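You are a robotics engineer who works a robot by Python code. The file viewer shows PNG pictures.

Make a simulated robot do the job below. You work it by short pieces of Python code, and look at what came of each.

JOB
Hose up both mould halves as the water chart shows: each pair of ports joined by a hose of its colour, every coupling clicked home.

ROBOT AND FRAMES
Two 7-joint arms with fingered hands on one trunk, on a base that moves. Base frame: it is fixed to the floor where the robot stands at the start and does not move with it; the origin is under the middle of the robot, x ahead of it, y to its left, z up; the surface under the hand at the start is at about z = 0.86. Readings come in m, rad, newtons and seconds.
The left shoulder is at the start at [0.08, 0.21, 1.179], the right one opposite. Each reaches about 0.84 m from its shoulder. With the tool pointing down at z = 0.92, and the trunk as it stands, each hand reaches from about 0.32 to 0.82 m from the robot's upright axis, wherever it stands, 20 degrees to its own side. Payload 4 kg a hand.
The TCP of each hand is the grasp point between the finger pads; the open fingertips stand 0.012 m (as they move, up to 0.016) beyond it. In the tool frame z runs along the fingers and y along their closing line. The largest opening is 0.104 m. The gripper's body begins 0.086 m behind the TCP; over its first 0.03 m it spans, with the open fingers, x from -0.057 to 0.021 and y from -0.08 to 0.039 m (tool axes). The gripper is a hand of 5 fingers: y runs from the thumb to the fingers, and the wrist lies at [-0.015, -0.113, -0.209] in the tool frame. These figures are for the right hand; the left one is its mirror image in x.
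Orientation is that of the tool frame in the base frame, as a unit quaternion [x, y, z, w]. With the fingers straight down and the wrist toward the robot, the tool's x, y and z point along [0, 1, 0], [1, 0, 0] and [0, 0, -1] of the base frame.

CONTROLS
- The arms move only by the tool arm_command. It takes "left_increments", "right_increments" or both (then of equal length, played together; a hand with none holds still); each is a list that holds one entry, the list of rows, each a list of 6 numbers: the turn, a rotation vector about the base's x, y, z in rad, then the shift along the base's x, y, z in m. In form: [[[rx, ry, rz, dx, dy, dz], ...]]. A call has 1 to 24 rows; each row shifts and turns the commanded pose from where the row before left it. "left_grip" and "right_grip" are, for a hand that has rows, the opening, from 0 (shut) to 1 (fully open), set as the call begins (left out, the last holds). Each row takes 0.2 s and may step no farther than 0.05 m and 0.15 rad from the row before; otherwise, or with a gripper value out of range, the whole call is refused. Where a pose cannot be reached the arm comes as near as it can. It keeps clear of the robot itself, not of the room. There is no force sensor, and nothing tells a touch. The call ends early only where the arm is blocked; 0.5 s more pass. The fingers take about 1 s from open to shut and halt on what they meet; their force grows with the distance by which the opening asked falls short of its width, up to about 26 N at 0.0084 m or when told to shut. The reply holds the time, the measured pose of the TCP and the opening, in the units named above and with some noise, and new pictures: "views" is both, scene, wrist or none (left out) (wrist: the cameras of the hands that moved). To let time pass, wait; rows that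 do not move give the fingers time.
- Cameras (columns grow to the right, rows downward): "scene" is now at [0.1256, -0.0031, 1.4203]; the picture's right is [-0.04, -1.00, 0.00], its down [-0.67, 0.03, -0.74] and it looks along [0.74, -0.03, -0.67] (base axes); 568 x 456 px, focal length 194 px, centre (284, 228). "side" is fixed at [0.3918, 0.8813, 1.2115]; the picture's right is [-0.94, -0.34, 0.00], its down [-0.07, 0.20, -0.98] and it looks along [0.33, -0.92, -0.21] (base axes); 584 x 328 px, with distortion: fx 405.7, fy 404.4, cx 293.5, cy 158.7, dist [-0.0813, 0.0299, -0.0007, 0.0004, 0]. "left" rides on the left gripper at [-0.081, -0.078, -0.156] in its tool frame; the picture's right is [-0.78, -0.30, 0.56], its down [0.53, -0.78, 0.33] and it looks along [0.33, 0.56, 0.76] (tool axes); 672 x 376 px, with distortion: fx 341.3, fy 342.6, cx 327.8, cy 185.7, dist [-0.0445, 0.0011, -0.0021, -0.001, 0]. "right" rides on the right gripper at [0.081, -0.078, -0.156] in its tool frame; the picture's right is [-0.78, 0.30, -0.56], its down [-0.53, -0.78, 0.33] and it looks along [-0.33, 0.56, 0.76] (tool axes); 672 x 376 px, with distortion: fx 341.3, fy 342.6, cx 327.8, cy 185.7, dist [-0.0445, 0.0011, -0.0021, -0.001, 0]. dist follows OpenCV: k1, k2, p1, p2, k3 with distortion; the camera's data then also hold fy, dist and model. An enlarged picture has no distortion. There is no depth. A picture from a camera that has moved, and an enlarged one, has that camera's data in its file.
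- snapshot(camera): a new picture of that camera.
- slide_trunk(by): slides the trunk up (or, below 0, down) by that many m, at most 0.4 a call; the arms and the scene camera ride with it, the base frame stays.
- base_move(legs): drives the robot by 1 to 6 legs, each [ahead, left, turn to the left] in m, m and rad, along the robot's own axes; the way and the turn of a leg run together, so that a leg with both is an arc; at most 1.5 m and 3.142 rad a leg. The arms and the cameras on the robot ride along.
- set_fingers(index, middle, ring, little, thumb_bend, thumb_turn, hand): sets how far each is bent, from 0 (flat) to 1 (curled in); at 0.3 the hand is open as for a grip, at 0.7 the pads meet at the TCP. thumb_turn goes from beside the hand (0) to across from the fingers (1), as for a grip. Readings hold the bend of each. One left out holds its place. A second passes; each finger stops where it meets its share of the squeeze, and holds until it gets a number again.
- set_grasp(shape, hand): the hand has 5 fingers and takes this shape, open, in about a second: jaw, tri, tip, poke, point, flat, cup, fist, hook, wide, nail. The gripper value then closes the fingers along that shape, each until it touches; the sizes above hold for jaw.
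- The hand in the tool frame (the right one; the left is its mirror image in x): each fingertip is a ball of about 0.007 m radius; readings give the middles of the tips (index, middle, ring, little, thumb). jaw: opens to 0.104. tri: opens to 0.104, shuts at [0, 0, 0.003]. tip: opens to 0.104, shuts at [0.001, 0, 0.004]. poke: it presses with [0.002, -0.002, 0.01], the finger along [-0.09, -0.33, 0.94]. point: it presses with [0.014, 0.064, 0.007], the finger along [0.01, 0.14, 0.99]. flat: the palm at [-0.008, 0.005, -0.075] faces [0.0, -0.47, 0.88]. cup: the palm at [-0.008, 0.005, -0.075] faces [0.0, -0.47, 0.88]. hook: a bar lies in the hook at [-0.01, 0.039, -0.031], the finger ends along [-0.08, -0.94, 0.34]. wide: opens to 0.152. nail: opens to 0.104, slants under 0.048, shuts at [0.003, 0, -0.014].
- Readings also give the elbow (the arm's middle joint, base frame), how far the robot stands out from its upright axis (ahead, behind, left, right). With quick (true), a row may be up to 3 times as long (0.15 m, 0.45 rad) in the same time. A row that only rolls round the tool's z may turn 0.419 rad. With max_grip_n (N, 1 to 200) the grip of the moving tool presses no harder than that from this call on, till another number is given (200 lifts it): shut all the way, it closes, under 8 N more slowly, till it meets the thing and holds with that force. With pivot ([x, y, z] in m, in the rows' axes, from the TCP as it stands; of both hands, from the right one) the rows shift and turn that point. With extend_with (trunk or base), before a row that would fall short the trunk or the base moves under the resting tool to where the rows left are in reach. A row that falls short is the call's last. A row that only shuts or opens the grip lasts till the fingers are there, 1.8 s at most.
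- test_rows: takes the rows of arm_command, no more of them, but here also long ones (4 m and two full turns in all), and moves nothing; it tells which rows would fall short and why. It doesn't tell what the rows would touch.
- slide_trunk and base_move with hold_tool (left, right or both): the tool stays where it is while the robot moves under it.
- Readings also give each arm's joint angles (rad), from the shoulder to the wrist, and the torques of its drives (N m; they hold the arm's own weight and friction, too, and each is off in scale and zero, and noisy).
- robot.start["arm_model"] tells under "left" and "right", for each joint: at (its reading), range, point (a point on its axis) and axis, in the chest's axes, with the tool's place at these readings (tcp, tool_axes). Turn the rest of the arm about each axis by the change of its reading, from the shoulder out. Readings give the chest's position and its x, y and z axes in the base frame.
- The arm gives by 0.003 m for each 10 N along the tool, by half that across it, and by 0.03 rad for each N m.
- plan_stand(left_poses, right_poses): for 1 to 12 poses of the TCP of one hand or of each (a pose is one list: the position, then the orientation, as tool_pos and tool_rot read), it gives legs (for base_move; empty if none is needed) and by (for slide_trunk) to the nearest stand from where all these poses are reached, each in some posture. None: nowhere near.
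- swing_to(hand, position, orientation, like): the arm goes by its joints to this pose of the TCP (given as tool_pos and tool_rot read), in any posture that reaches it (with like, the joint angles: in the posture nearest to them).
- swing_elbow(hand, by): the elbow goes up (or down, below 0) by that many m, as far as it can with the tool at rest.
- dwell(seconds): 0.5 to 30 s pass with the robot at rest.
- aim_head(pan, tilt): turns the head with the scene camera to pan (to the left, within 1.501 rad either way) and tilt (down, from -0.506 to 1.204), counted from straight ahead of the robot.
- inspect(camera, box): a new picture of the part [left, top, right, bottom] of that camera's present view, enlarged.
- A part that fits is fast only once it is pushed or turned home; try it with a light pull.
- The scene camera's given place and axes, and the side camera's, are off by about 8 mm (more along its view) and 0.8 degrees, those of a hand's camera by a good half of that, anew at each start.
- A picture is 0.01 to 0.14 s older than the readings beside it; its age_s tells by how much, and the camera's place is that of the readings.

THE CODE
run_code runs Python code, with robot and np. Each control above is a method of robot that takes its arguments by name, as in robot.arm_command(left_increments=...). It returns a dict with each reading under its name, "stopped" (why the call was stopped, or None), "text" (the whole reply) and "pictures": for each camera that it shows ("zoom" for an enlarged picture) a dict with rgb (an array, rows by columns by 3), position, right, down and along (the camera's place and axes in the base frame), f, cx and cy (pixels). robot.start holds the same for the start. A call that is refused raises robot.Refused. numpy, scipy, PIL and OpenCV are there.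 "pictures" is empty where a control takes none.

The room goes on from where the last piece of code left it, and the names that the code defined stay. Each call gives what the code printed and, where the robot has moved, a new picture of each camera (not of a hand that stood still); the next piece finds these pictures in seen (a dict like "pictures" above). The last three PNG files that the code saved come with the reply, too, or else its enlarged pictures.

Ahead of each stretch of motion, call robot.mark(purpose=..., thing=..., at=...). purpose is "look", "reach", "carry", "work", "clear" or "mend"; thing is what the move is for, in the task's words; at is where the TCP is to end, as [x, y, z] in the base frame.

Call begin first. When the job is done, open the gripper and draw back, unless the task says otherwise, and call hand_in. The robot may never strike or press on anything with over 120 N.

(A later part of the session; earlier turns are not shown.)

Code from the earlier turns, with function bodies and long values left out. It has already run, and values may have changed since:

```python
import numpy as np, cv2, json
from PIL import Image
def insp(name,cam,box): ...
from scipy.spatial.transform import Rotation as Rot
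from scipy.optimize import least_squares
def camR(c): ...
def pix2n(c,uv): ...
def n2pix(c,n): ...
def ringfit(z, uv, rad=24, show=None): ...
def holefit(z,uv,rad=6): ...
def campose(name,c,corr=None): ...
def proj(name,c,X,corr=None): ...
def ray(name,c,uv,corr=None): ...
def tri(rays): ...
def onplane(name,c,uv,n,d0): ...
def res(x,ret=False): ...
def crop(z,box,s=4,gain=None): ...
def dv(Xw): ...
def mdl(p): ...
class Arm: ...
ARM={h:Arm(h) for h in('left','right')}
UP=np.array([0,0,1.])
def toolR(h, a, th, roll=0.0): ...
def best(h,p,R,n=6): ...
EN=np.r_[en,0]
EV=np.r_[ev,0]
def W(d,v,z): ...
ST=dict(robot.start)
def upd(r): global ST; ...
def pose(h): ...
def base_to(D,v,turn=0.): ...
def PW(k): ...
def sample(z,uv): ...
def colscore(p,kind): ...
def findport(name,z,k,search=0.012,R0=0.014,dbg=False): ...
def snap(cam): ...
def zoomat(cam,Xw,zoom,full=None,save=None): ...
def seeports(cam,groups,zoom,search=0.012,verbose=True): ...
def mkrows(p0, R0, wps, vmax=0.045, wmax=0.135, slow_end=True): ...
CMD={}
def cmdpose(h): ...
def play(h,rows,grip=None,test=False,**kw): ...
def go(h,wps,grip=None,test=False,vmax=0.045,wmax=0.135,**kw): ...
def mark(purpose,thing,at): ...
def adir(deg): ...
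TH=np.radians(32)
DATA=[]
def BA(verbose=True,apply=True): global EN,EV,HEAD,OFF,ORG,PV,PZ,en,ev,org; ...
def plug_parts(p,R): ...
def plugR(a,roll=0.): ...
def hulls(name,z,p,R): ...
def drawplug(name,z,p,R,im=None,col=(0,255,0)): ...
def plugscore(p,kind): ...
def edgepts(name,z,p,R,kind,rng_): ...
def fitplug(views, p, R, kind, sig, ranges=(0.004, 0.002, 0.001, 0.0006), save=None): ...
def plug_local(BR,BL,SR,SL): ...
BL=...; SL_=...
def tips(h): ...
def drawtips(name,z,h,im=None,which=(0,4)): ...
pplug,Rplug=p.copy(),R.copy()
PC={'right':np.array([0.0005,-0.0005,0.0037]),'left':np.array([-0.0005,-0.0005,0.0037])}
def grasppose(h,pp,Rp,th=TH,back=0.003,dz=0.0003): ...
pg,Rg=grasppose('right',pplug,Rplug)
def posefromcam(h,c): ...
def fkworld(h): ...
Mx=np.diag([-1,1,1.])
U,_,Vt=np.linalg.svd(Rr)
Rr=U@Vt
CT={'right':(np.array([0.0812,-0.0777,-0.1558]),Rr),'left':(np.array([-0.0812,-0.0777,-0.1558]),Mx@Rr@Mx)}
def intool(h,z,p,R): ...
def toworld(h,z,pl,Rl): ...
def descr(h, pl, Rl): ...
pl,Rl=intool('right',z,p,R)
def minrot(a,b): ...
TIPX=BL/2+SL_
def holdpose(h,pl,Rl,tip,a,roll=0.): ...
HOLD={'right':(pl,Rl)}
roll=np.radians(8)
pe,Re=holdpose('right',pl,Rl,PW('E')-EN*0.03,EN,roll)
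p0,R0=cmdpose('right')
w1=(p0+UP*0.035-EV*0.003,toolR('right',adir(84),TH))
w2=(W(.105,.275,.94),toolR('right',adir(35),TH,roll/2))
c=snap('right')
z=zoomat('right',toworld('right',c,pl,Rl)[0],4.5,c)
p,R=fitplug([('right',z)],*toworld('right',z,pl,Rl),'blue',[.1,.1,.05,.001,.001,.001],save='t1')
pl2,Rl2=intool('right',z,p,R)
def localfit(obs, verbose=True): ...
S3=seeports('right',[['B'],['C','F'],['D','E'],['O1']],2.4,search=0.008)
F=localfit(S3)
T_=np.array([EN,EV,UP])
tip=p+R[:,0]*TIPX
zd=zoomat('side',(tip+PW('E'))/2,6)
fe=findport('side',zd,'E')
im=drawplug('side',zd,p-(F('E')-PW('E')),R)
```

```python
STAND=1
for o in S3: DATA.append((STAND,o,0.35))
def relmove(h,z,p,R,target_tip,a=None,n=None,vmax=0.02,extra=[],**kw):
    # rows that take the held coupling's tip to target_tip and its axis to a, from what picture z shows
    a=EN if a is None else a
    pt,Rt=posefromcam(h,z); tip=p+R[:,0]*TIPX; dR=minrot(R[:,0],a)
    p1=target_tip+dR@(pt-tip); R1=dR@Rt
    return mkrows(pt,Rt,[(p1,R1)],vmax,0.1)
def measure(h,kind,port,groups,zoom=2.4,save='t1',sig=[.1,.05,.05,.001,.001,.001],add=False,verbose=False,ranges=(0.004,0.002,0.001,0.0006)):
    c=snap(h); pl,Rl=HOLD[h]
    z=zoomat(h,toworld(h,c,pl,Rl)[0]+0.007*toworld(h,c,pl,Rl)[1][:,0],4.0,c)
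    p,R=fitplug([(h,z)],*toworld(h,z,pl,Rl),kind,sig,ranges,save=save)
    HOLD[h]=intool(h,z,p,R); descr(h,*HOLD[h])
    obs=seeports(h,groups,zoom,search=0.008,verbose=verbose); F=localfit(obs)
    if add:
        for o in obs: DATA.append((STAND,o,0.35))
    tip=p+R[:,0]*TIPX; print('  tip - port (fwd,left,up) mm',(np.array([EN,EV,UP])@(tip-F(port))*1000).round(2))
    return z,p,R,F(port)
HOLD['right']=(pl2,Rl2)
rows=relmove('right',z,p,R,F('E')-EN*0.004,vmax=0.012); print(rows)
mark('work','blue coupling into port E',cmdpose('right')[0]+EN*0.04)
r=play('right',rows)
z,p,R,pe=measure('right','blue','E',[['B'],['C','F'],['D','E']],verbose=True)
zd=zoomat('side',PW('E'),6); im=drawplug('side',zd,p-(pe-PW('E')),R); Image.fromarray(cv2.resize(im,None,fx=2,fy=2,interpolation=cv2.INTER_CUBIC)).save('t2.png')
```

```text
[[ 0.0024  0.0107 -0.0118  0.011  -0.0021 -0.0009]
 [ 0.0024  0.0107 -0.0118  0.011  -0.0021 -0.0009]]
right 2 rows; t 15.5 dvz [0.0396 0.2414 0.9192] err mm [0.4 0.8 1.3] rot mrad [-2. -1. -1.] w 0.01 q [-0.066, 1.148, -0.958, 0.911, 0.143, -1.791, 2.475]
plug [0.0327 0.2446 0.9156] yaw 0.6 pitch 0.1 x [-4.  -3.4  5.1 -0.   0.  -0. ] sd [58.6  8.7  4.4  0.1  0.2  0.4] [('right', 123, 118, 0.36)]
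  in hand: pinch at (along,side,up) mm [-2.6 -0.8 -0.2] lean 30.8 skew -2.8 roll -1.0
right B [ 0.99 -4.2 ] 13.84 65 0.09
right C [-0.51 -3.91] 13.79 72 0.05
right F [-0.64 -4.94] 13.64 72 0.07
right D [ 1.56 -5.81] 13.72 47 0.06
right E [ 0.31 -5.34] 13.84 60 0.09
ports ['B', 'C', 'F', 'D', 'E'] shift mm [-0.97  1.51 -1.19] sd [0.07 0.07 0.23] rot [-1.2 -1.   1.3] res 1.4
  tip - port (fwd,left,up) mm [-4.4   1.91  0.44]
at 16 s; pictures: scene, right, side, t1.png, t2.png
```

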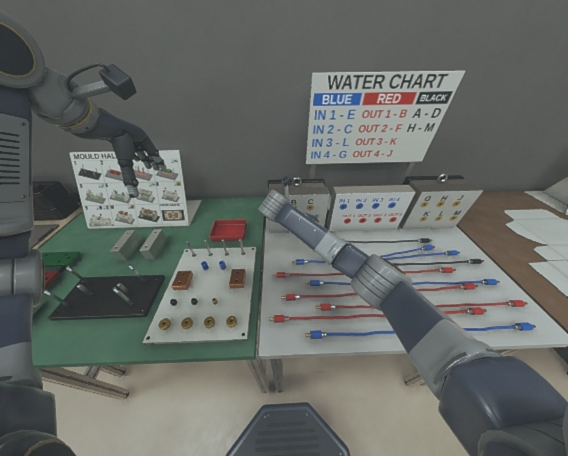

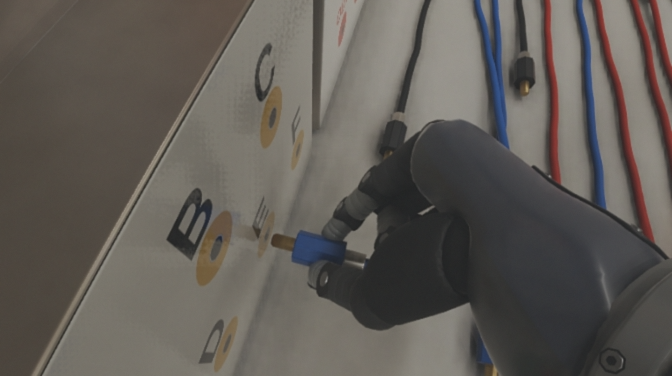

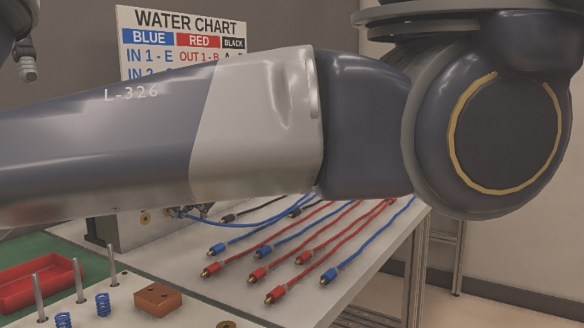

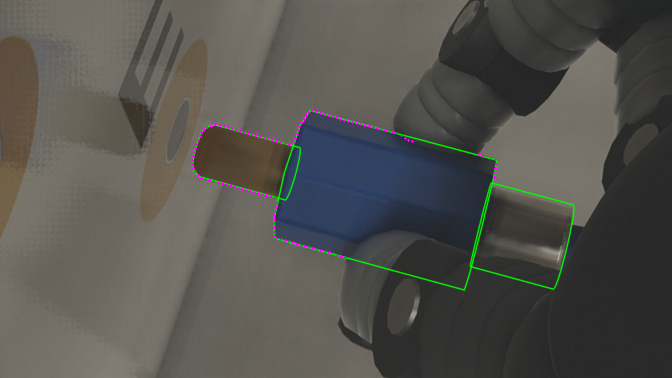

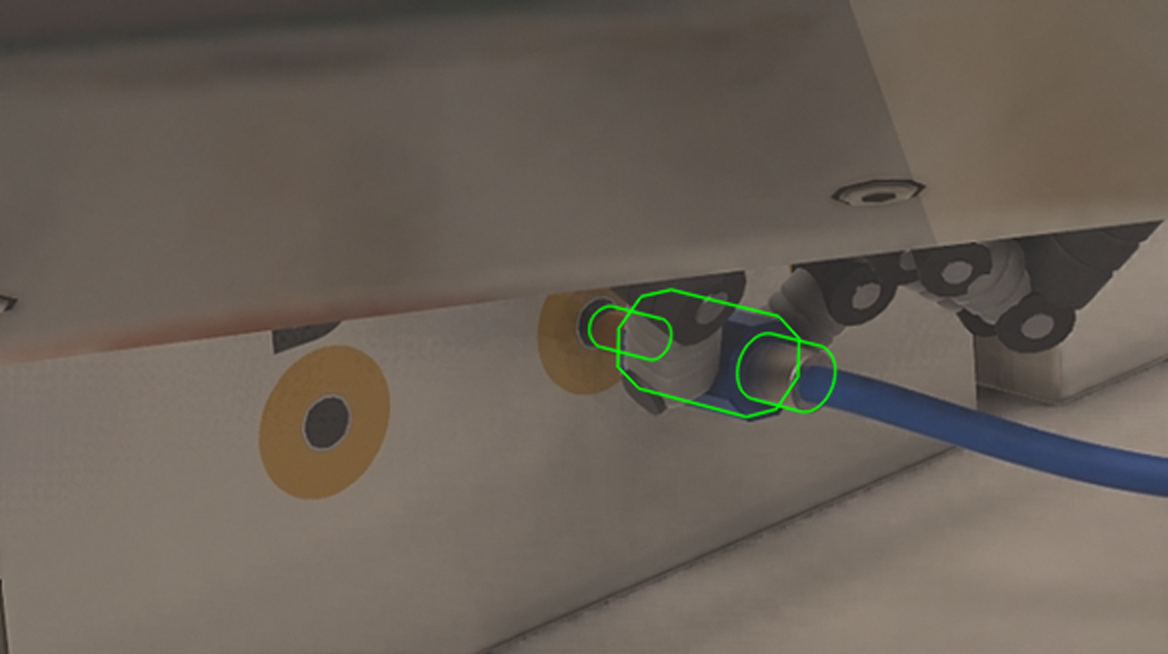

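```python
z,p,R,pe=measure('right','blue','E',[['B'],['C','F'],['D','E']],save=None)
print(z['position'],z['age_s'],seen['right']['position'])
```

```text
plug [0.0328 0.2446 0.9157] yaw 0.6 pitch 0.1 x [ 2.4  0.9  1.1 -0.   0.   0. ] sd [58.5  8.7  4.4  0.1  0.2  0.4] [('right', 123, 119, 0.36)]
  in hand: pinch at (along,side,up) mm [-2.6 -0.8 -0.2] lean 30.8 skew -2.9 roll -0.9
ports ['B', 'C', 'F', 'D', 'E'] shift mm [-0.97  1.5  -1.2 ] sd [0.07 0.07 0.22] rot [-1.4 -0.9  1.2] res 1.7
  tip - port (fwd,left,up) mm [-4.41  1.95  0.47]
[0.8951 0.2604 1.1027] 0.021 [0.8951 0.2604 1.1027]
at 16 s; pictures: 109_zoom.png, 110_zoom.png, 111_zoom.png
```

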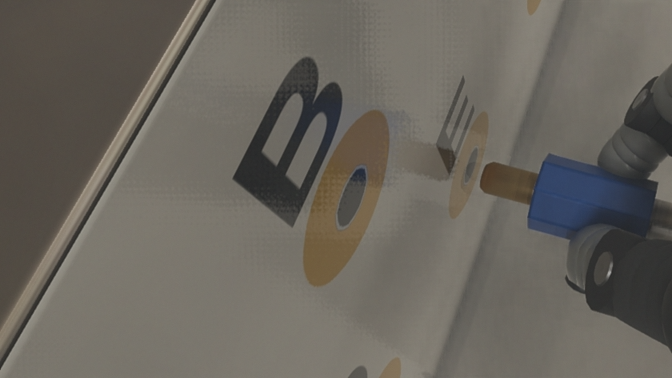

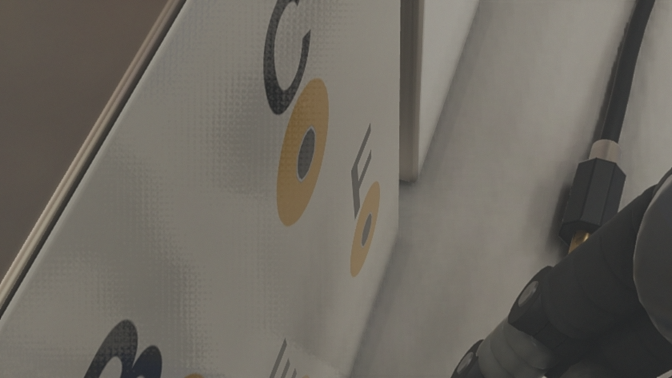

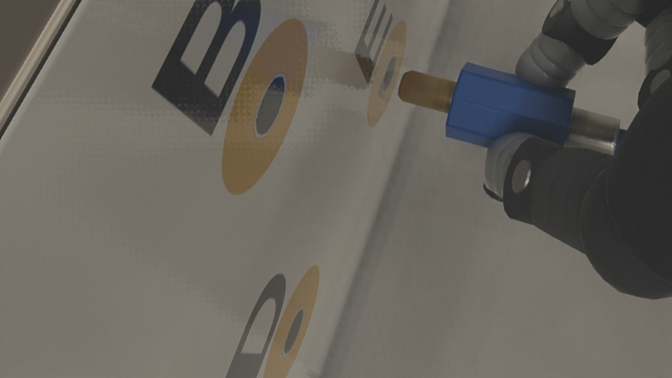

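```python
def nudge(h,f,l,u,n=1,**kw):
    d_=(f*EN+l*EV+u*UP)/1000/n
    return play(h,[[0,0,0,*d_]]*n,**kw)
r=nudge('right',2.4,-1.9,-0.4)
z,p,R,pe=measure('right','blue','E',[['B'],['C','F'],['D','E']])
```

```text
right 1 rows; t 16.8 dvz [0.038  0.2387 0.9177] err mm [-0.4 -0.   0.2] rot mrad [-2. -1. -1.] w 0.01 q [-0.054, 1.154, -0.983, 0.908, 0.166, -1.78, 2.484]
plug [0.0306 0.2401 0.916 ] yaw 0.2 pitch 0.2 x [-4.8 -2.9 -3.6  0.  -0.  -0.1] sd [60.   8.8  4.5  0.1  0.2  0.4] [('right', 122, 111, 0.34)]
  in hand: pinch at (along,side,up) mm [-2.6 -0.8 -0.1] lean 30.7 skew -2.7 roll -1.2
ports ['B', 'C', 'F', 'D', 'E'] shift mm [-0.72  0.05  1.3 ] sd [0.09 0.1  0.31] rot [-3.2 -0.9 -1.3] res 1.8
  tip - port (fwd,left,up) mm [-2.51 -1.26 -1.59]
at 17 s; pictures: scene, right, side, t1.png
```

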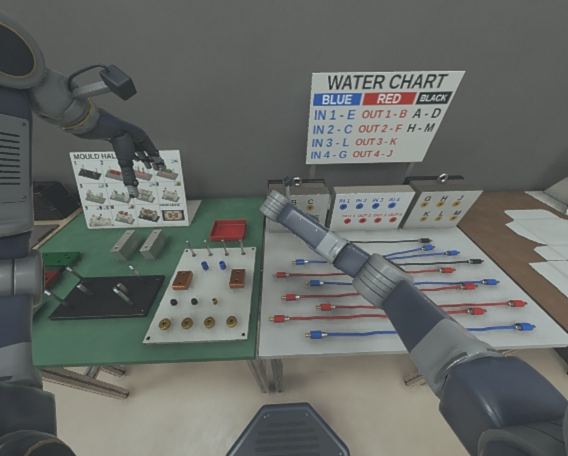

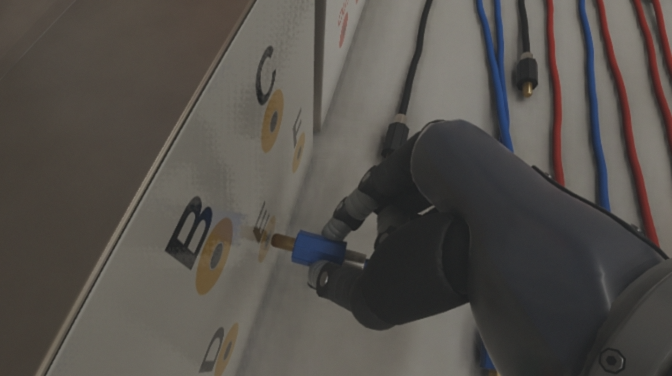

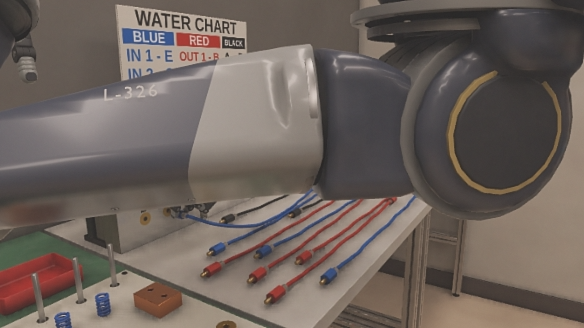

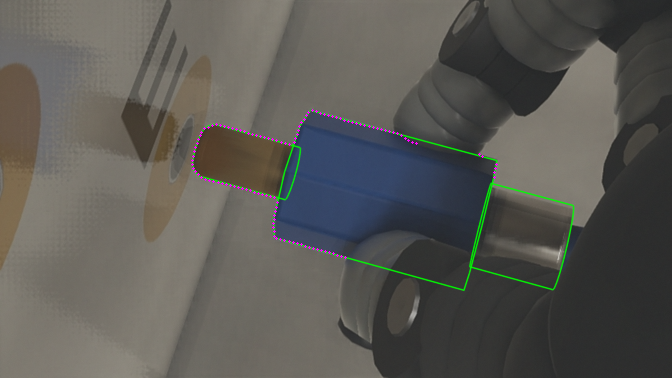

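```python
def frows(lst): return [[0,0,0,*((f*EN+l*EV+u*UP)/1000)] for f,l,u in lst]
print(ST['right_joint torques'])
r=play('right',frows([(1.5,1.1,1.2),(3,0,0),(3,0,0),(3,0,0)]))
print(ST['right_joint torques'])
z,p,R,pe=measure('right','blue','E',[['B'],['C','F'],['D']],verbose=True)
zd=zoomat('side',PW('E'),6); im=drawplug('side',zd,p-(pe-PW('E')),R); Image.fromarray(cv2.resize(im,None,fx=2,fy=2,interpolation=cv2.INTER_CUBIC)).save('t2.png')
```

```text
[0.69, 20.09, 2.77, 3.5, -1.1, -0.18, 0.04]
right 4 rows; t 18.0 dvz [0.0307 0.2399 0.9191] err mm [-3.6  0.1  0.4] rot mrad [-4.  1.  1.] w 0.0099 q [-0.077, 1.176, -0.974, 0.85, 0.171, -1.754, 2.471]
[0.6, 22.87, 3.07, 3.06, -1.46, 1.05, 0.14]
plug [0.0253 0.2408 0.9175] yaw 0.8 pitch 1.2 x [-12.9 -18.8  11.8  -0.5  -0.2  -0.1] sd [65.8 14.8  6.9  0.1  0.2  0.5] [('right', 106, 91, 0.42)]
  in hand: pinch at (along,side,up) mm [-2.1 -0.5  0. ] lean 29.6 skew -3.4 roll -1.8
right B [-1.9  -7.61] 14.54 39 0.06
right C [-6.38 -7.63] 14.49 72 0.06
ports ['B', 'C'] shift mm [-2.41 -0.17  1.23] sd [0.08 0.09 0.24] rot [-0.1  0.  -0.1] res 0.0
  tip - port (fwd,left,up) mm [ 4.5  -0.06  0.35]
at 18 s; pictures: scene, right, side, t1.png, t2.png
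```

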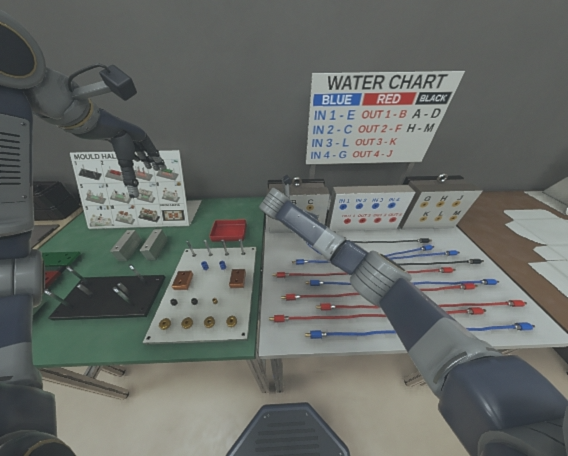

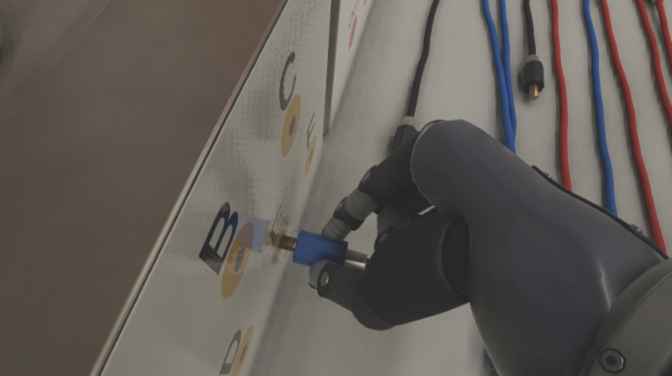

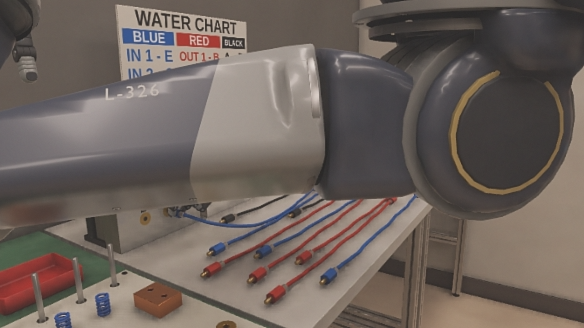

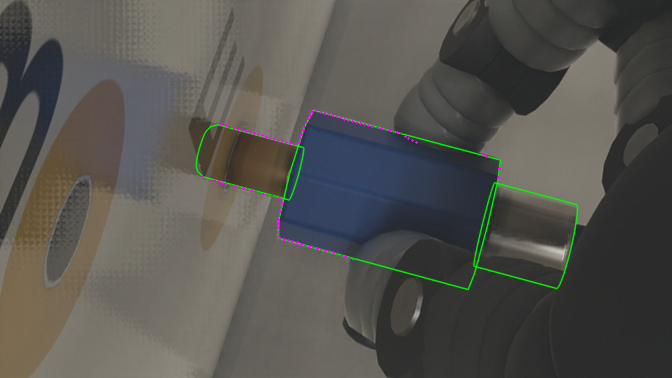

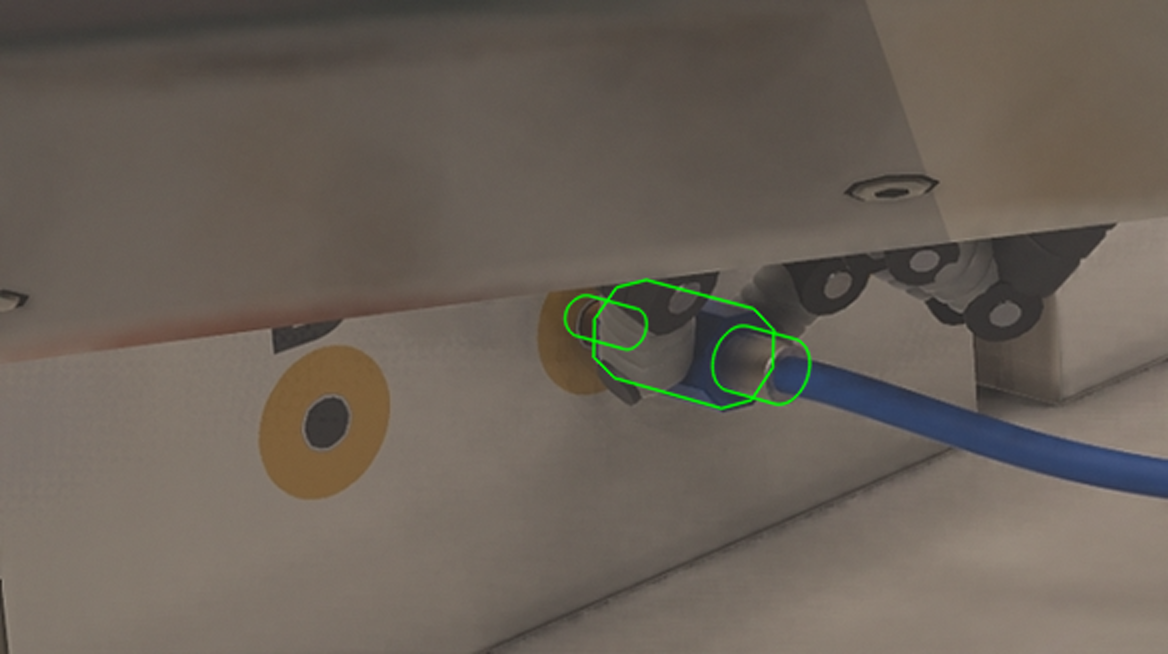

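```python
def plugcheck(h,kind,port,save='t1'):
    c=snap(h); pl,Rl=HOLD[h]
    z=zoomat(h,toworld(h,c,pl,Rl)[0]+0.012*toworld(h,c,pl,Rl)[1][:,0],3.5,c)
    Image.fromarray(z['rgb']).save(save+'.png'); return z
r=play('right',frows([(3,0,0)]*4))
print(ST['right_joint torques'])
z=plugcheck('right','blue','E')
zd=zoomat('side',PW('E'),6); Image.fromarray(cv2.resize(zd['rgb'],None,fx=2,fy=2,interpolation=cv2.INTER_CUBIC)).save('t2.png')
```

```text
right 4 rows; t 19.0 dvz [0.0228 0.2404 0.9205] err mm [-7.7  0.5  1.8] rot mrad [-1.  9. -4.] w 0.01 q [-0.101, 1.203, -0.962, 0.773, 0.178, -1.724, 2.456]
[1.48, 27.57, 3.0, 3.15, -3.01, 4.14, 0.25]
at 19 s; pictures: scene, right, side, t1.png, t2.png
```

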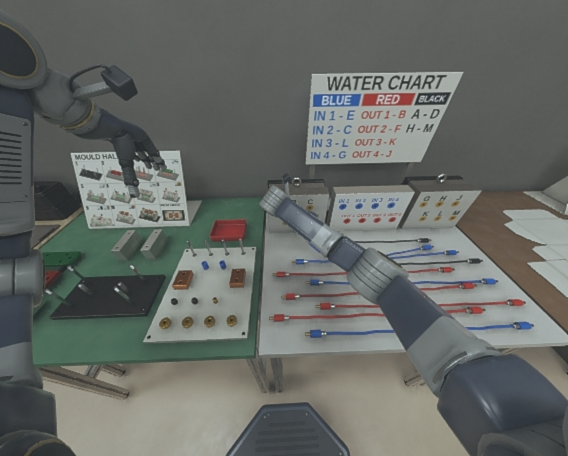

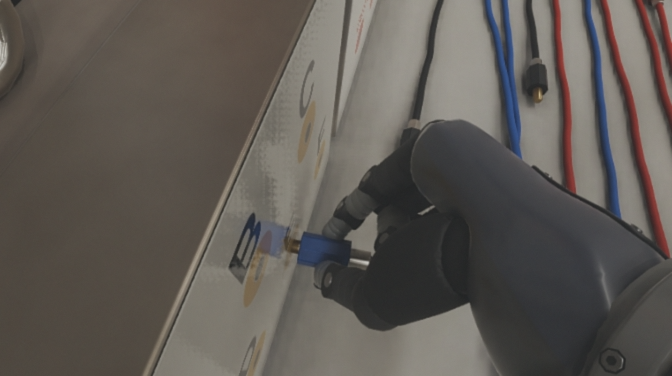

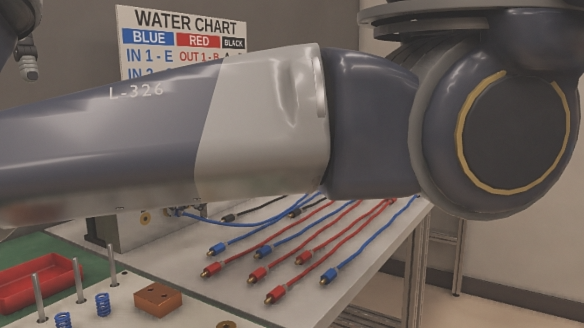

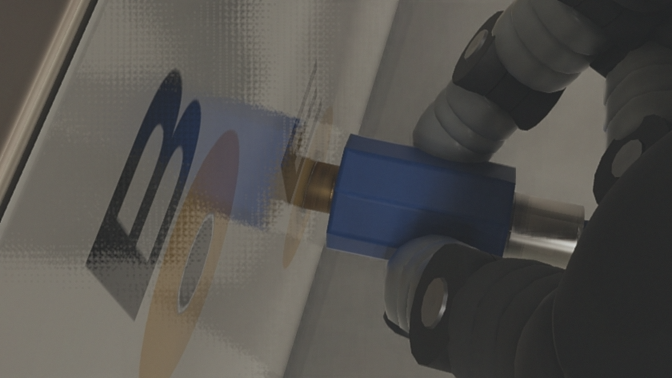

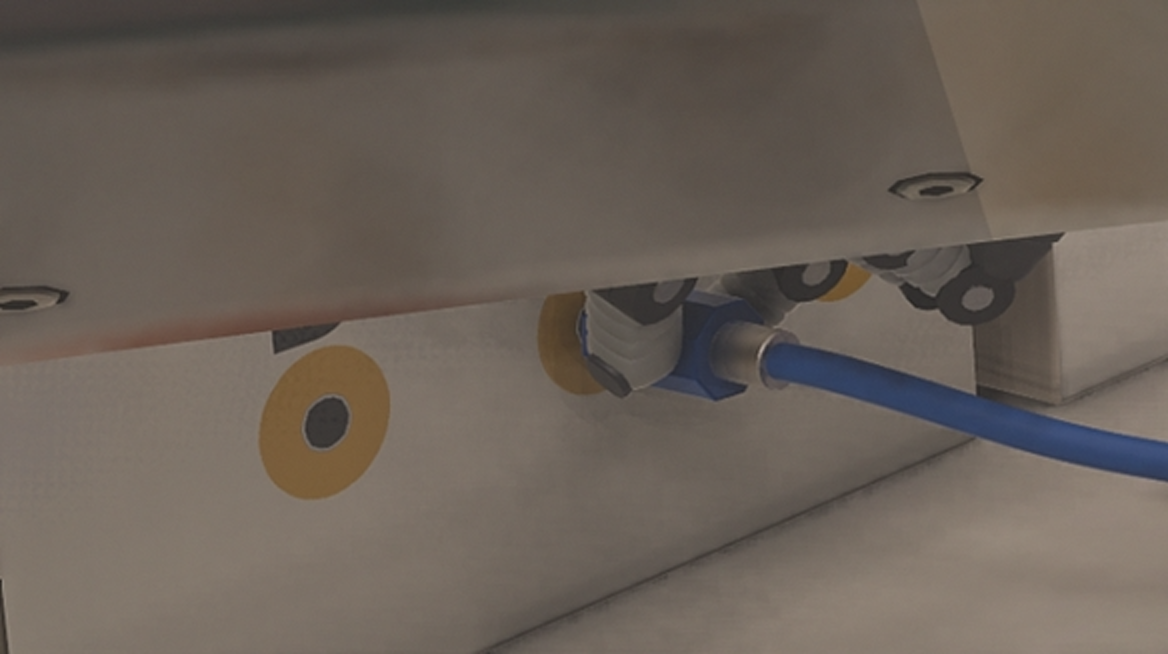

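```python
pl,Rl=HOLD['right']
p,R=toworld('right',z,pl,Rl)
p,R=fitplug([('right',z)],p-R[:,0]*0.002,R,'blue',[.15,.1,.1,.002,.002,.002],save='t1')
descr('right',*intool('right',z,p,R))
print(ST['right_fingertips'],ST['chest position'],ST['chest axes'])
pp,RR=fitplug([('side',zd)],PW('E')-EN*0.019,plugR(EN,roll),'blue',[.15,.1,.1,.001,.001,.001],ranges=(0.002,0.001,0.0006),save='t2')
zq=zoomat('right',PW('E'),6); Image.fromarray(crop(zq,[150,40,560,340],3,(20,130))).save('t3.png')
```

```text
plug [0.0201 0.2408 0.9172] yaw 3.8 pitch 0.4 x [-104.6    9.4   55.9   -0.3   -0.2    0.1] sd [45.4 21.   8.5  0.1  0.3  0.8] [('right', 82, 74, 0.18)]
  in hand: pinch at (along,side,up) mm [ 0.2 -0.3 -0.1] lean 30.4 skew -6.5 roll -7.9
[[0.0007, 0.0114, 0.0041], [-0.0091, -0.0017, -0.0578], [-0.0253, -0.0042, -0.0659], [-0.0371, -0.0042, -0.0703], [-0.003, -0.0124, 0.0019]] [0.2559, 0.4295, 1.1793] [[0.9776, -0.2103, 0.0], [0.2103, 0.9776, -0.0007], [0.0001, 0.0007, 1.0]]
plug [0.0193 0.2405 0.9166] yaw 8.5 pitch 2.7 x [ 32.8 -24.1 154.   -0.8  -0.9   0.3] sd [54.1  9.6 15.9  0.7  0.7  0.3] [('side', 61, 49, 0.27)]
at 19 s; pictures: t1.png, t2.png, t3.png
```

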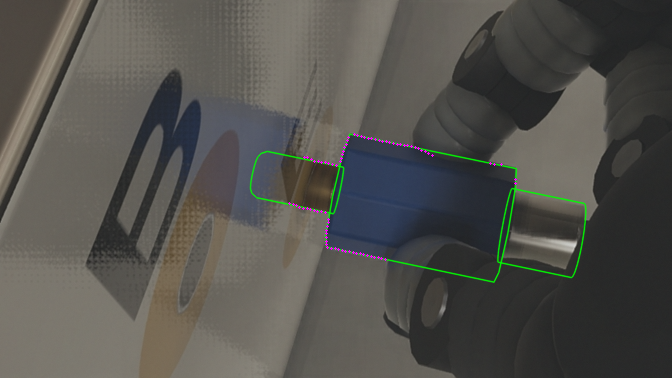

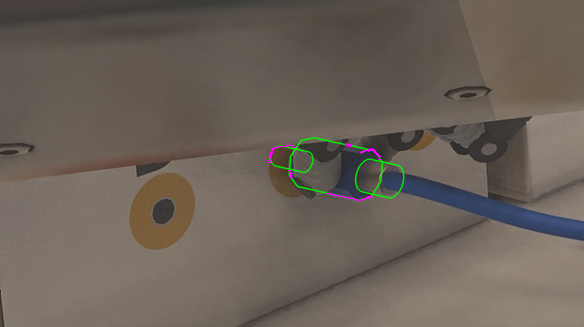

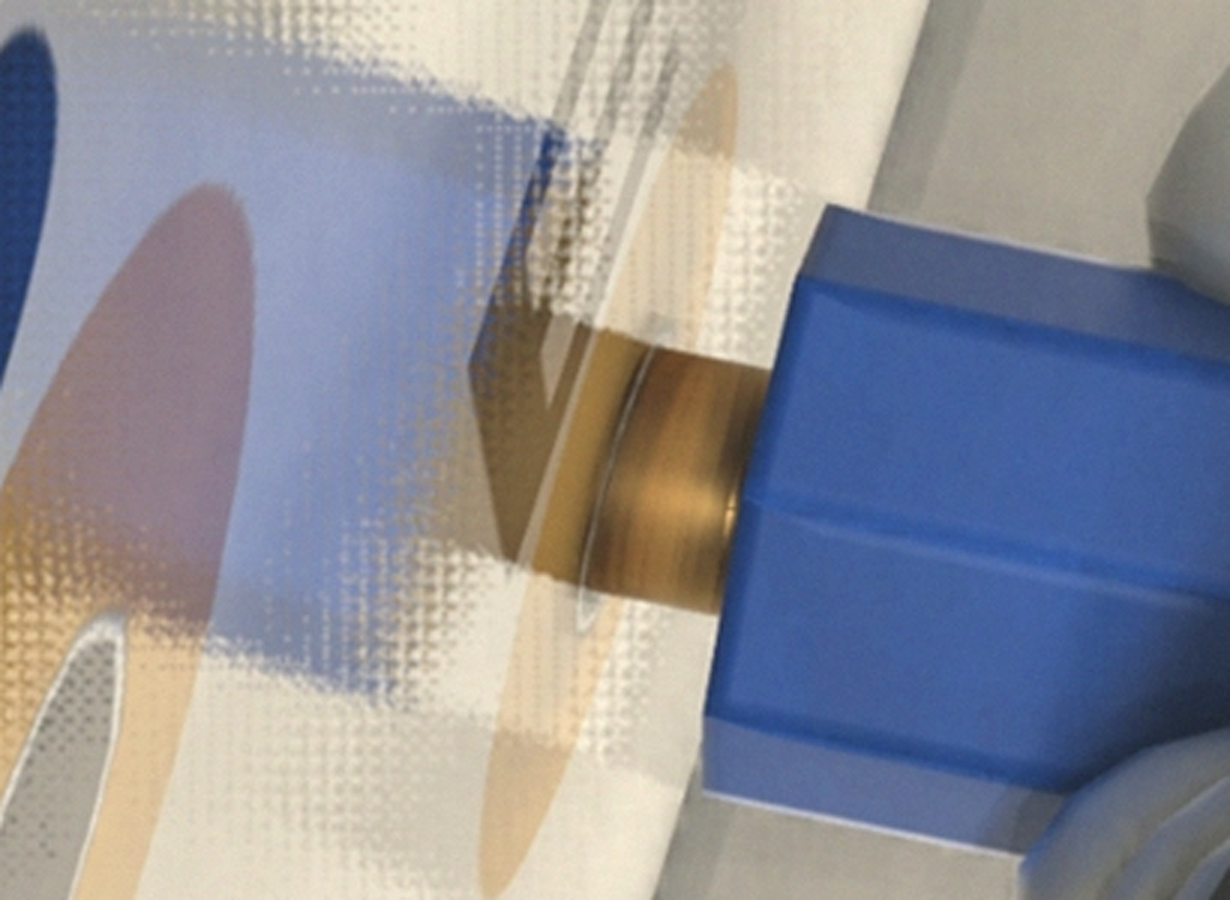

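```python
def force(h,tau0,tau=None):
    q=np.array(ST[h+'_joint angles']); tau=np.array(ST[h+'_joint torques']) if tau is None else np.array(tau)
    pc,Rc,P_,A=ARM[h].fk(q,True); C=np.array(ST['chest axes']).T
    J=np.cross(A,pc-P_); w=1/np.array([1,1.5,.7,.7,.25,.25,.15])
    F_=np.linalg.lstsq(J*w[:,None],(tau-np.array(tau0))*w,rcond=None)[0]
    return (np.array([EN,EV,UP])@C@F_).round(1),(tau-np.array(tau0)-J@F_).round(2)
tau0=[0.69, 20.09, 2.77, 3.5, -1.1, -0.18, 0.04]
print(force('right',tau0,[0.6, 22.87, 3.07, 3.06, -1.46, 1.05, 0.14]))
print(force('right',tau0))
r=play('right',frows([(1,1.3,0),(2.5,0,0)]))
print(ST['right_joint torques'],force('right',tau0),ST['right_fingertips'][0],ST['right_fingertips'][4])
z=plugcheck('right','blue','E')
p,R=toworld('right',z,*HOLD['right'])
p,R=fitplug([('right',z)],p-R[:,0]*0.003,R,'blue',[.15,.1,.1,.002,.002,.002],save='t2')
descr('right',*intool('right',z,p,R))
```

```text
(array([ 6.1,  1.1, -0.6]), array([-0.22,  1.55,  0.19, -0.56,  0.07, -0.  , -0.02]))
(array([21.9,  2.8, -0.8]), array([-0.3 ,  2.3 , -0.21, -0.75, -0.  ,  0.02, -0.28]))
right 2 rows; t 19.7 dvz [0.0208 0.24   0.9203] err mm [-9.2 -1.2  1.6] rot mrad [-0. 11. -6.] w 0.0099 q [-0.112, 1.21, -0.958, 0.75, 0.18, -1.716, 2.454]
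[1.7, 27.91, 3.2, 3.58, -3.17, 4.87, 0.26] (array([25.1,  3.7, -1.2]), array([ 0.03,  2.01, -0.02, -0.54, -0.  ,  0.04, -0.32])) [0.0007, 0.0114, 0.0041] [-0.0043, -0.0128, 0.0015]
plug [0.0196 0.2404 0.9165] yaw 4.3 pitch 0.9 x [-83.3  -0.9  67.6  -0.8  -0.8  -0.3] sd [48.5 18.3  6.9  0.1  0.3  0.7] [('right', 84, 76, 0.19)]
  in hand: pinch at (along,side,up) mm [1.8 0.1 0.4] lean 29.9 skew -7.2 roll -6.6
at 20 s; pictures: scene, side, t1.png, t2.png
```

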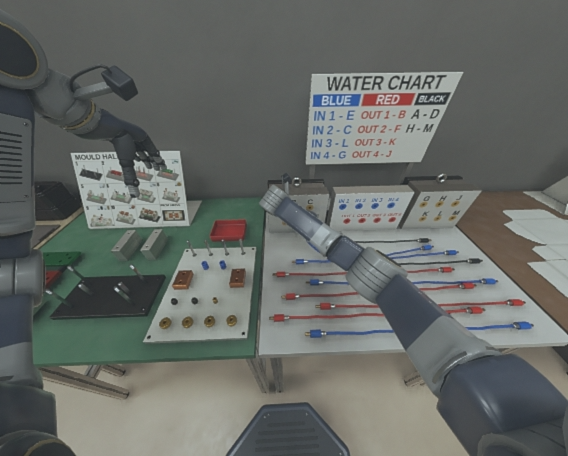

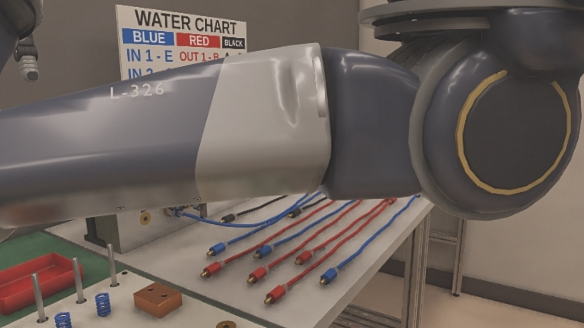

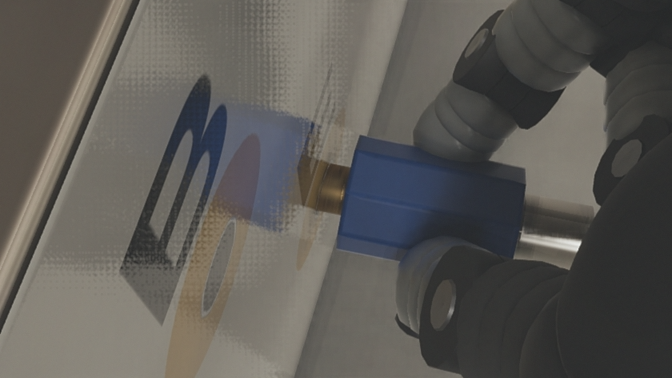

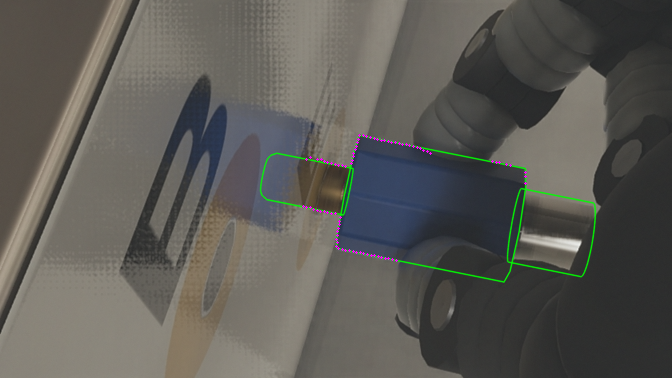

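```python
def turnabout(h,piv,rv,shift=np.zeros(3),n=2,**kw):
    pm,_=pose(h); pc_,Rc=cmdpose(h); dR=Rot.from_rotvec(rv).as_matrix()
    d_=(dR@(pm-piv)+piv-pm+shift)/n
    return play(h,[[*(np.array(rv)/n),*d_]]*n,**kw)
r=turnabout('right',PW('E')+EN*0.003,UP*np.radians(-6),n=3)
print(ST['right_joint torques'],force('right',tau0),ST['right_fingertips'][0],ST['right_fingertips'][4])
z=plugcheck('right','blue','E')
p,R=toworld('right',z,*HOLD['right'])
p,R=fitplug([('right',z)],p-R[:,0]*0.003,R,'blue',[.15,.1,.1,.002,.002,.002],save='t2')
descr('right',*intool('right',z,p,R))
```

```text
right 3 rows; t 20.7 dvz [0.0193 0.2424 0.9215] err mm [-7.7 -1.4  2.8] rot mrad [ -5.   9. -11.] w 0.0099 q [-0.185, 1.251, -0.934, 0.614, 0.171, -1.73, 2.534]
[0.49, 27.48, 1.41, 3.95, -2.48, 4.77, 0.27] (array([23. ,  4.7, -2.2]), array([-0.33,  2.69, -1.43, -0.81,  0.09,  0.02, -0.16])) [0.0015, 0.013, 0.0036] [-0.0064, -0.0109, 0.0019]
plug [0.0195 0.2405 0.917 ] yaw 3.3 pitch 0.7 x [-102.4    9.5  160.6   -2.1   -1.4   -0.3] sd [44.8 19.7  7.6  0.1  0.3  0.7] [('right', 86, 79, 0.23)]
  in hand: pinch at (along,side,up) mm [3.1 0.3 0.5] lean 31.0 skew -12.5 roll -7.7
at 21 s; pictures: scene, right, side, t1.png, t2.png
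```

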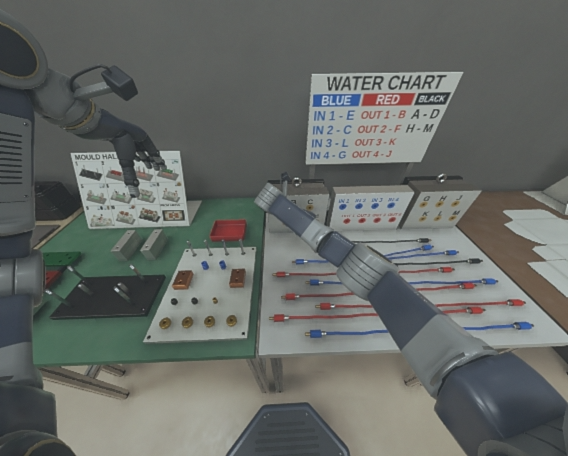

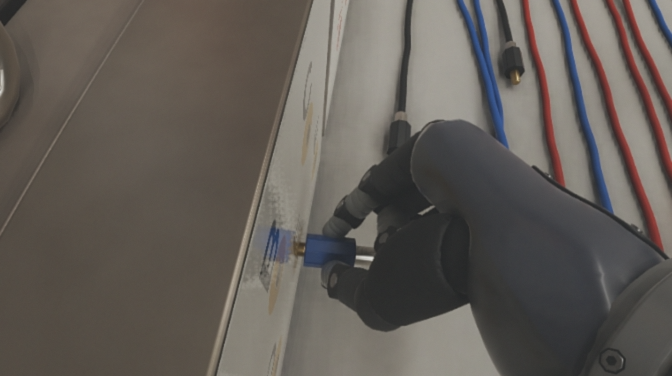

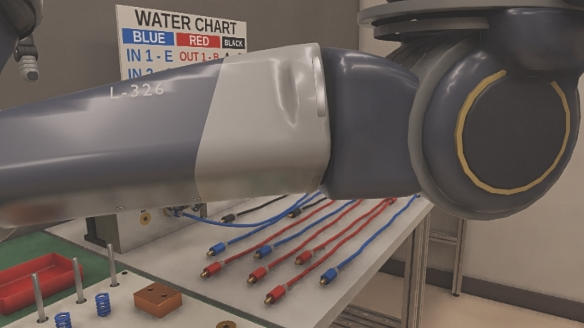

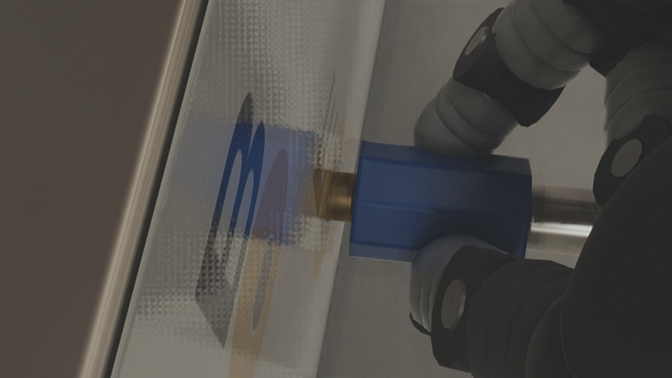

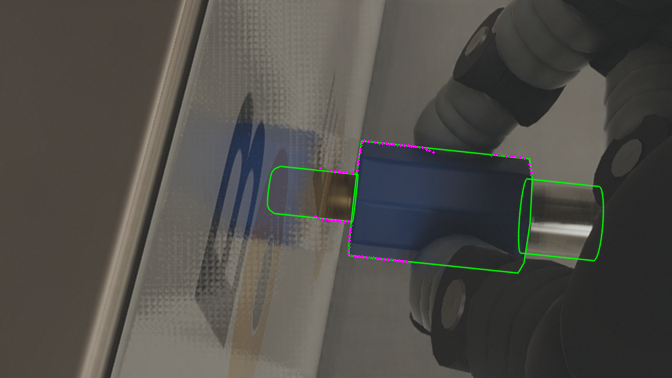

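```python
r=turnabout('right',PW('E')-EN*0.015,UP*np.radians(6),shift=-EN*0.010-EV*0.001,n=3)
print(ST['right_joint torques'],force('right',tau0),ST['right_fingertips'][0],ST['right_fingertips'][4])
z=plugcheck('right','blue','E')
p,R=toworld('right',z,*HOLD['right'])
p,R=fitplug([('right',z)],p-R[:,0]*0.002,R,'blue',[.15,.1,.1,.002,.002,.002],save='t2')
descr('right',*intool('right',z,p,R))
```

```text
right 3 rows; t 21.7 dvz [0.0229 0.2399 0.9201] err mm [-1.2 -2.3  1.4] rot mrad [-3. -1. -3.] w 0.0096 q [-0.098, 1.19, -0.955, 0.801, 0.159, -1.737, 2.464]
[-0.2, 21.55, 3.02, 3.91, -0.92, 0.87, 0.03] (array([ 3.6,  2.7, -0.8]), array([ 0.24,  0.93,  0.17, -0.15,  0.07,  0.01, -0.04])) [0.0015, 0.013, 0.0036] [-0.0029, -0.0134, 0.0023]
plug [0.0199 0.2415 0.9163] yaw 3.1 pitch 0.7 x [-100.5   13.3   45.4   -0.1   -1.     0. ] sd [43.1 20.6  8.3  0.1  0.3  0.6] [('right', 84, 76, 0.22)]
  in hand: pinch at (along,side,up) mm [0.  0.5 0.1] lean 30.6 skew -5.9 roll -7.6
at 22 s; pictures: scene, right, side, t1.png, t2.png
```

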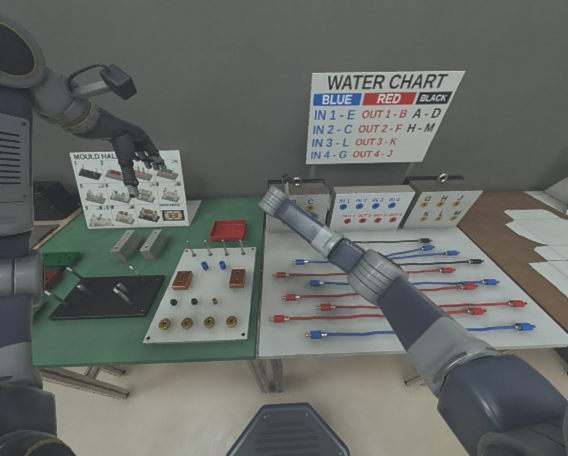

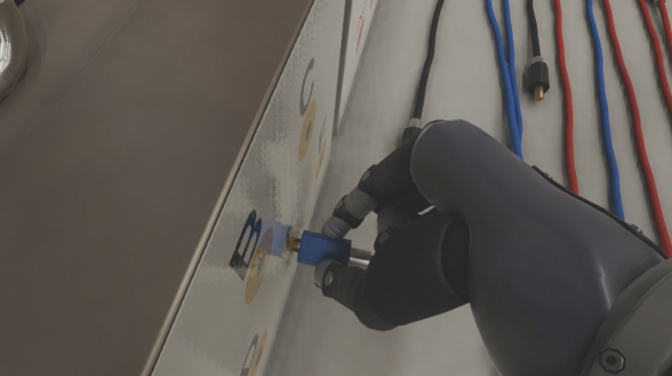

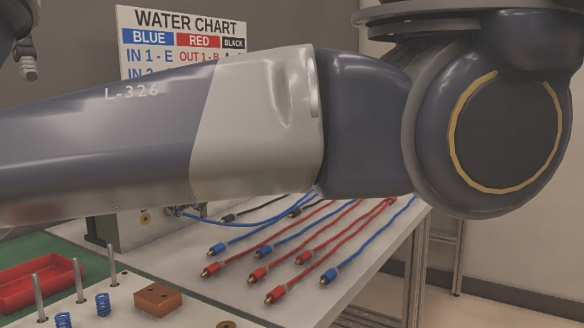

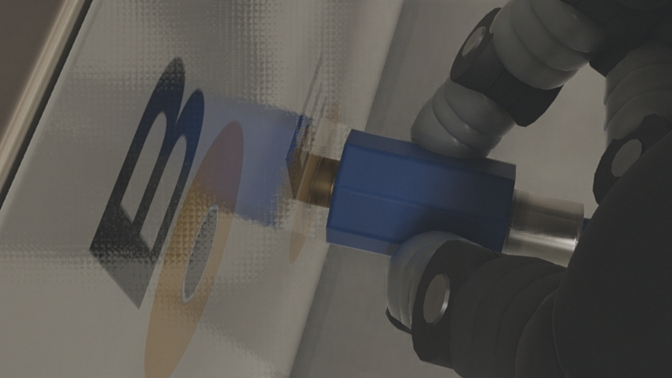

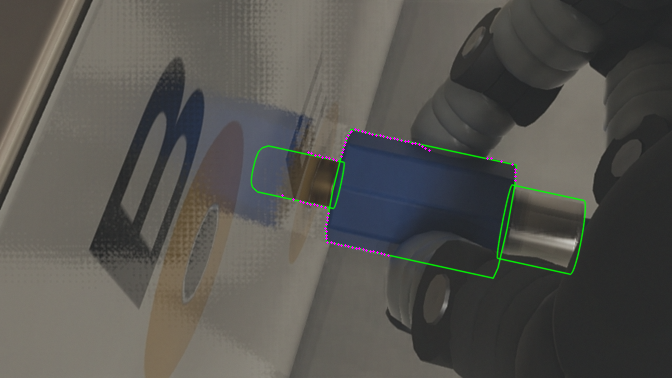

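```python
r=play('right',frows([(-3.5,-0.5,0),(-3.5,0,0)]))
print(ST['right_joint torques'],force('right',tau0),ST['right_fingertips'][0],ST['right_fingertips'][4])
z=plugcheck('right','blue','E')
p,R=toworld('right',z,*HOLD['right'])
p,R=fitplug([('right',z)],p-R[:,0]*0.001,R,'blue',[.15,.1,.1,.002,.002,.002],save='t2')
descr('right',*intool('right',z,p,R))
```

```text
right 2 rows; t 22.5 dvz [0.0281 0.2384 0.9198] err mm [ 0.6 -3.3  1.1] rot mrad [-2. -4. -3.] w 0.0096 q [-0.08, 1.173, -0.956, 0.852, 0.152, -1.758, 2.468]
[-0.84, 19.33, 2.41, 4.15, -0.31, -0.39, -0.02] (array([-3.1,  2.2, -0.4]), array([ 0.16,  0.24, -0.26,  0.05,  0.05, -0.  ,  0.06])) [0.0015, 0.013, 0.0036] [-0.0029, -0.0134, 0.0023]
plug [0.0233 0.24   0.917 ] yaw 4.9 pitch 0.5 x [-101.6   20.8   72.7   -0.7   -0.9    0.1] sd [39.7 20.5  7.8  0.1  0.2  0.6] [('right', 101, 92, 0.26)]
  in hand: pinch at (along,side,up) mm [-0.3  0.4  0. ] lean 31.2 skew -7.4 roll -7.8
at 22 s; pictures: scene, right, side, t1.png, t2.png
```

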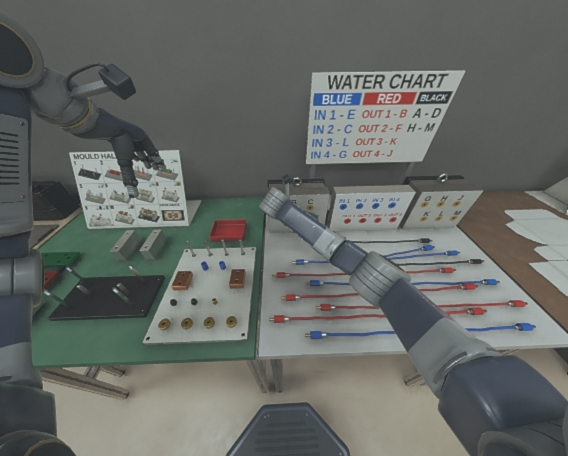

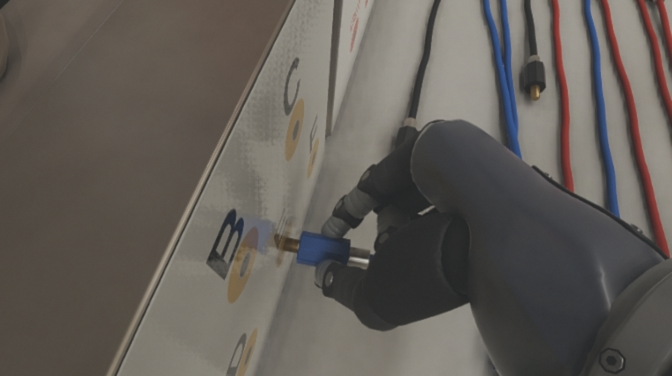

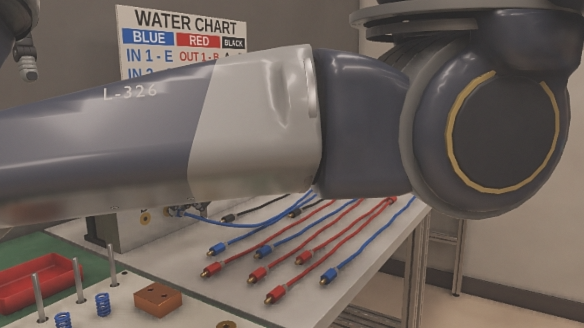

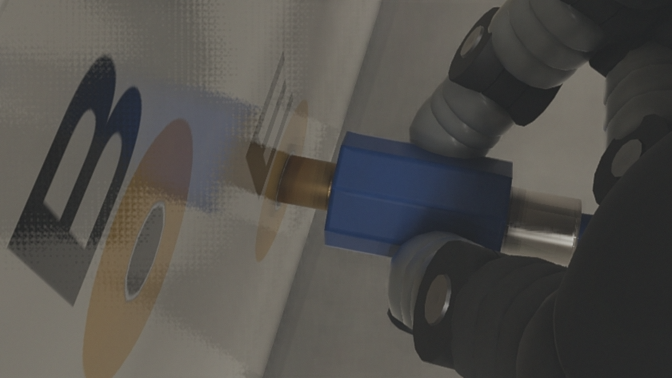

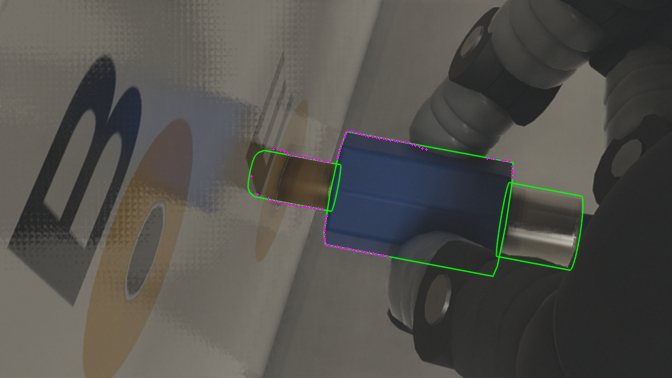

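```python
def state(h,kind,tau0,save='t1',back=0.001):
    print('  F',force(h,tau0)[0],'idx',ST[h+'_fingertips'][0],'thumb',ST[h+'_fingertips'][4])
    c=snap(h); pw,Rw=toworld(h,c,*HOLD[h]); z=zoomat(h,pw+0.012*Rw[:,0],3.5,c)
    p,R=fitplug([(h,z)],pw-Rw[:,0]*back,Rw,kind,[.15,.1,.1,.002,.002,.002],save=save)
    descr(h,*intool(h,z,p,R)); return z,p,R
print(dv(cmdpose('right')[0]))
r=turnabout('right',PW('E')+EN*0.003,UP*np.radians(-6),shift=EN*0.003+EV*0.0010,n=2)
r=play('right',frows([(4,0,0),(4,0,0)]))
print(dv(cmdpose('right')[0]))
z,p,R=state('right','blue',tau0)
```

```text
[0.0287 0.2417 0.9187]
right 2 rows; t 23.4 dvz [0.0281 0.2433 0.919 ] err mm [-2.2 -2.7  0.3] rot mrad [-1.  1. -8.] w 0.0095 q [-0.162, 1.216, -0.925, 0.705, 0.15, -1.775, 2.548]
right 2 rows; t 24.0 dvz [0.0225 0.242  0.9191] err mm [-4.7 -4.1  0.4] rot mrad [ -5.   7. -13.] w 0.0095 q [-0.182, 1.237, -0.92, 0.644, 0.152, -1.747, 2.539]
[0.0179 0.246  0.9187]
  F [13.3  6.8 -1.8] idx [0.0015, 0.013, 0.0036] thumb [-0.0072, -0.0119, 0.001]
plug [0.0214 0.2412 0.9164] yaw 2.2 pitch 2.8 x [-115.   -24.9  145.1   -3.2   -1.3   -0.1] sd [39.3 19.2  6.6  0.1  0.3  0.7] [('right', 99, 92, 0.23)]
  in hand: pinch at (along,side,up) mm [2.3 0.4 0.2] lean 28.9 skew -11.8 roll -8.2
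at 24 s; pictures: scene, right, side, t1.png
```

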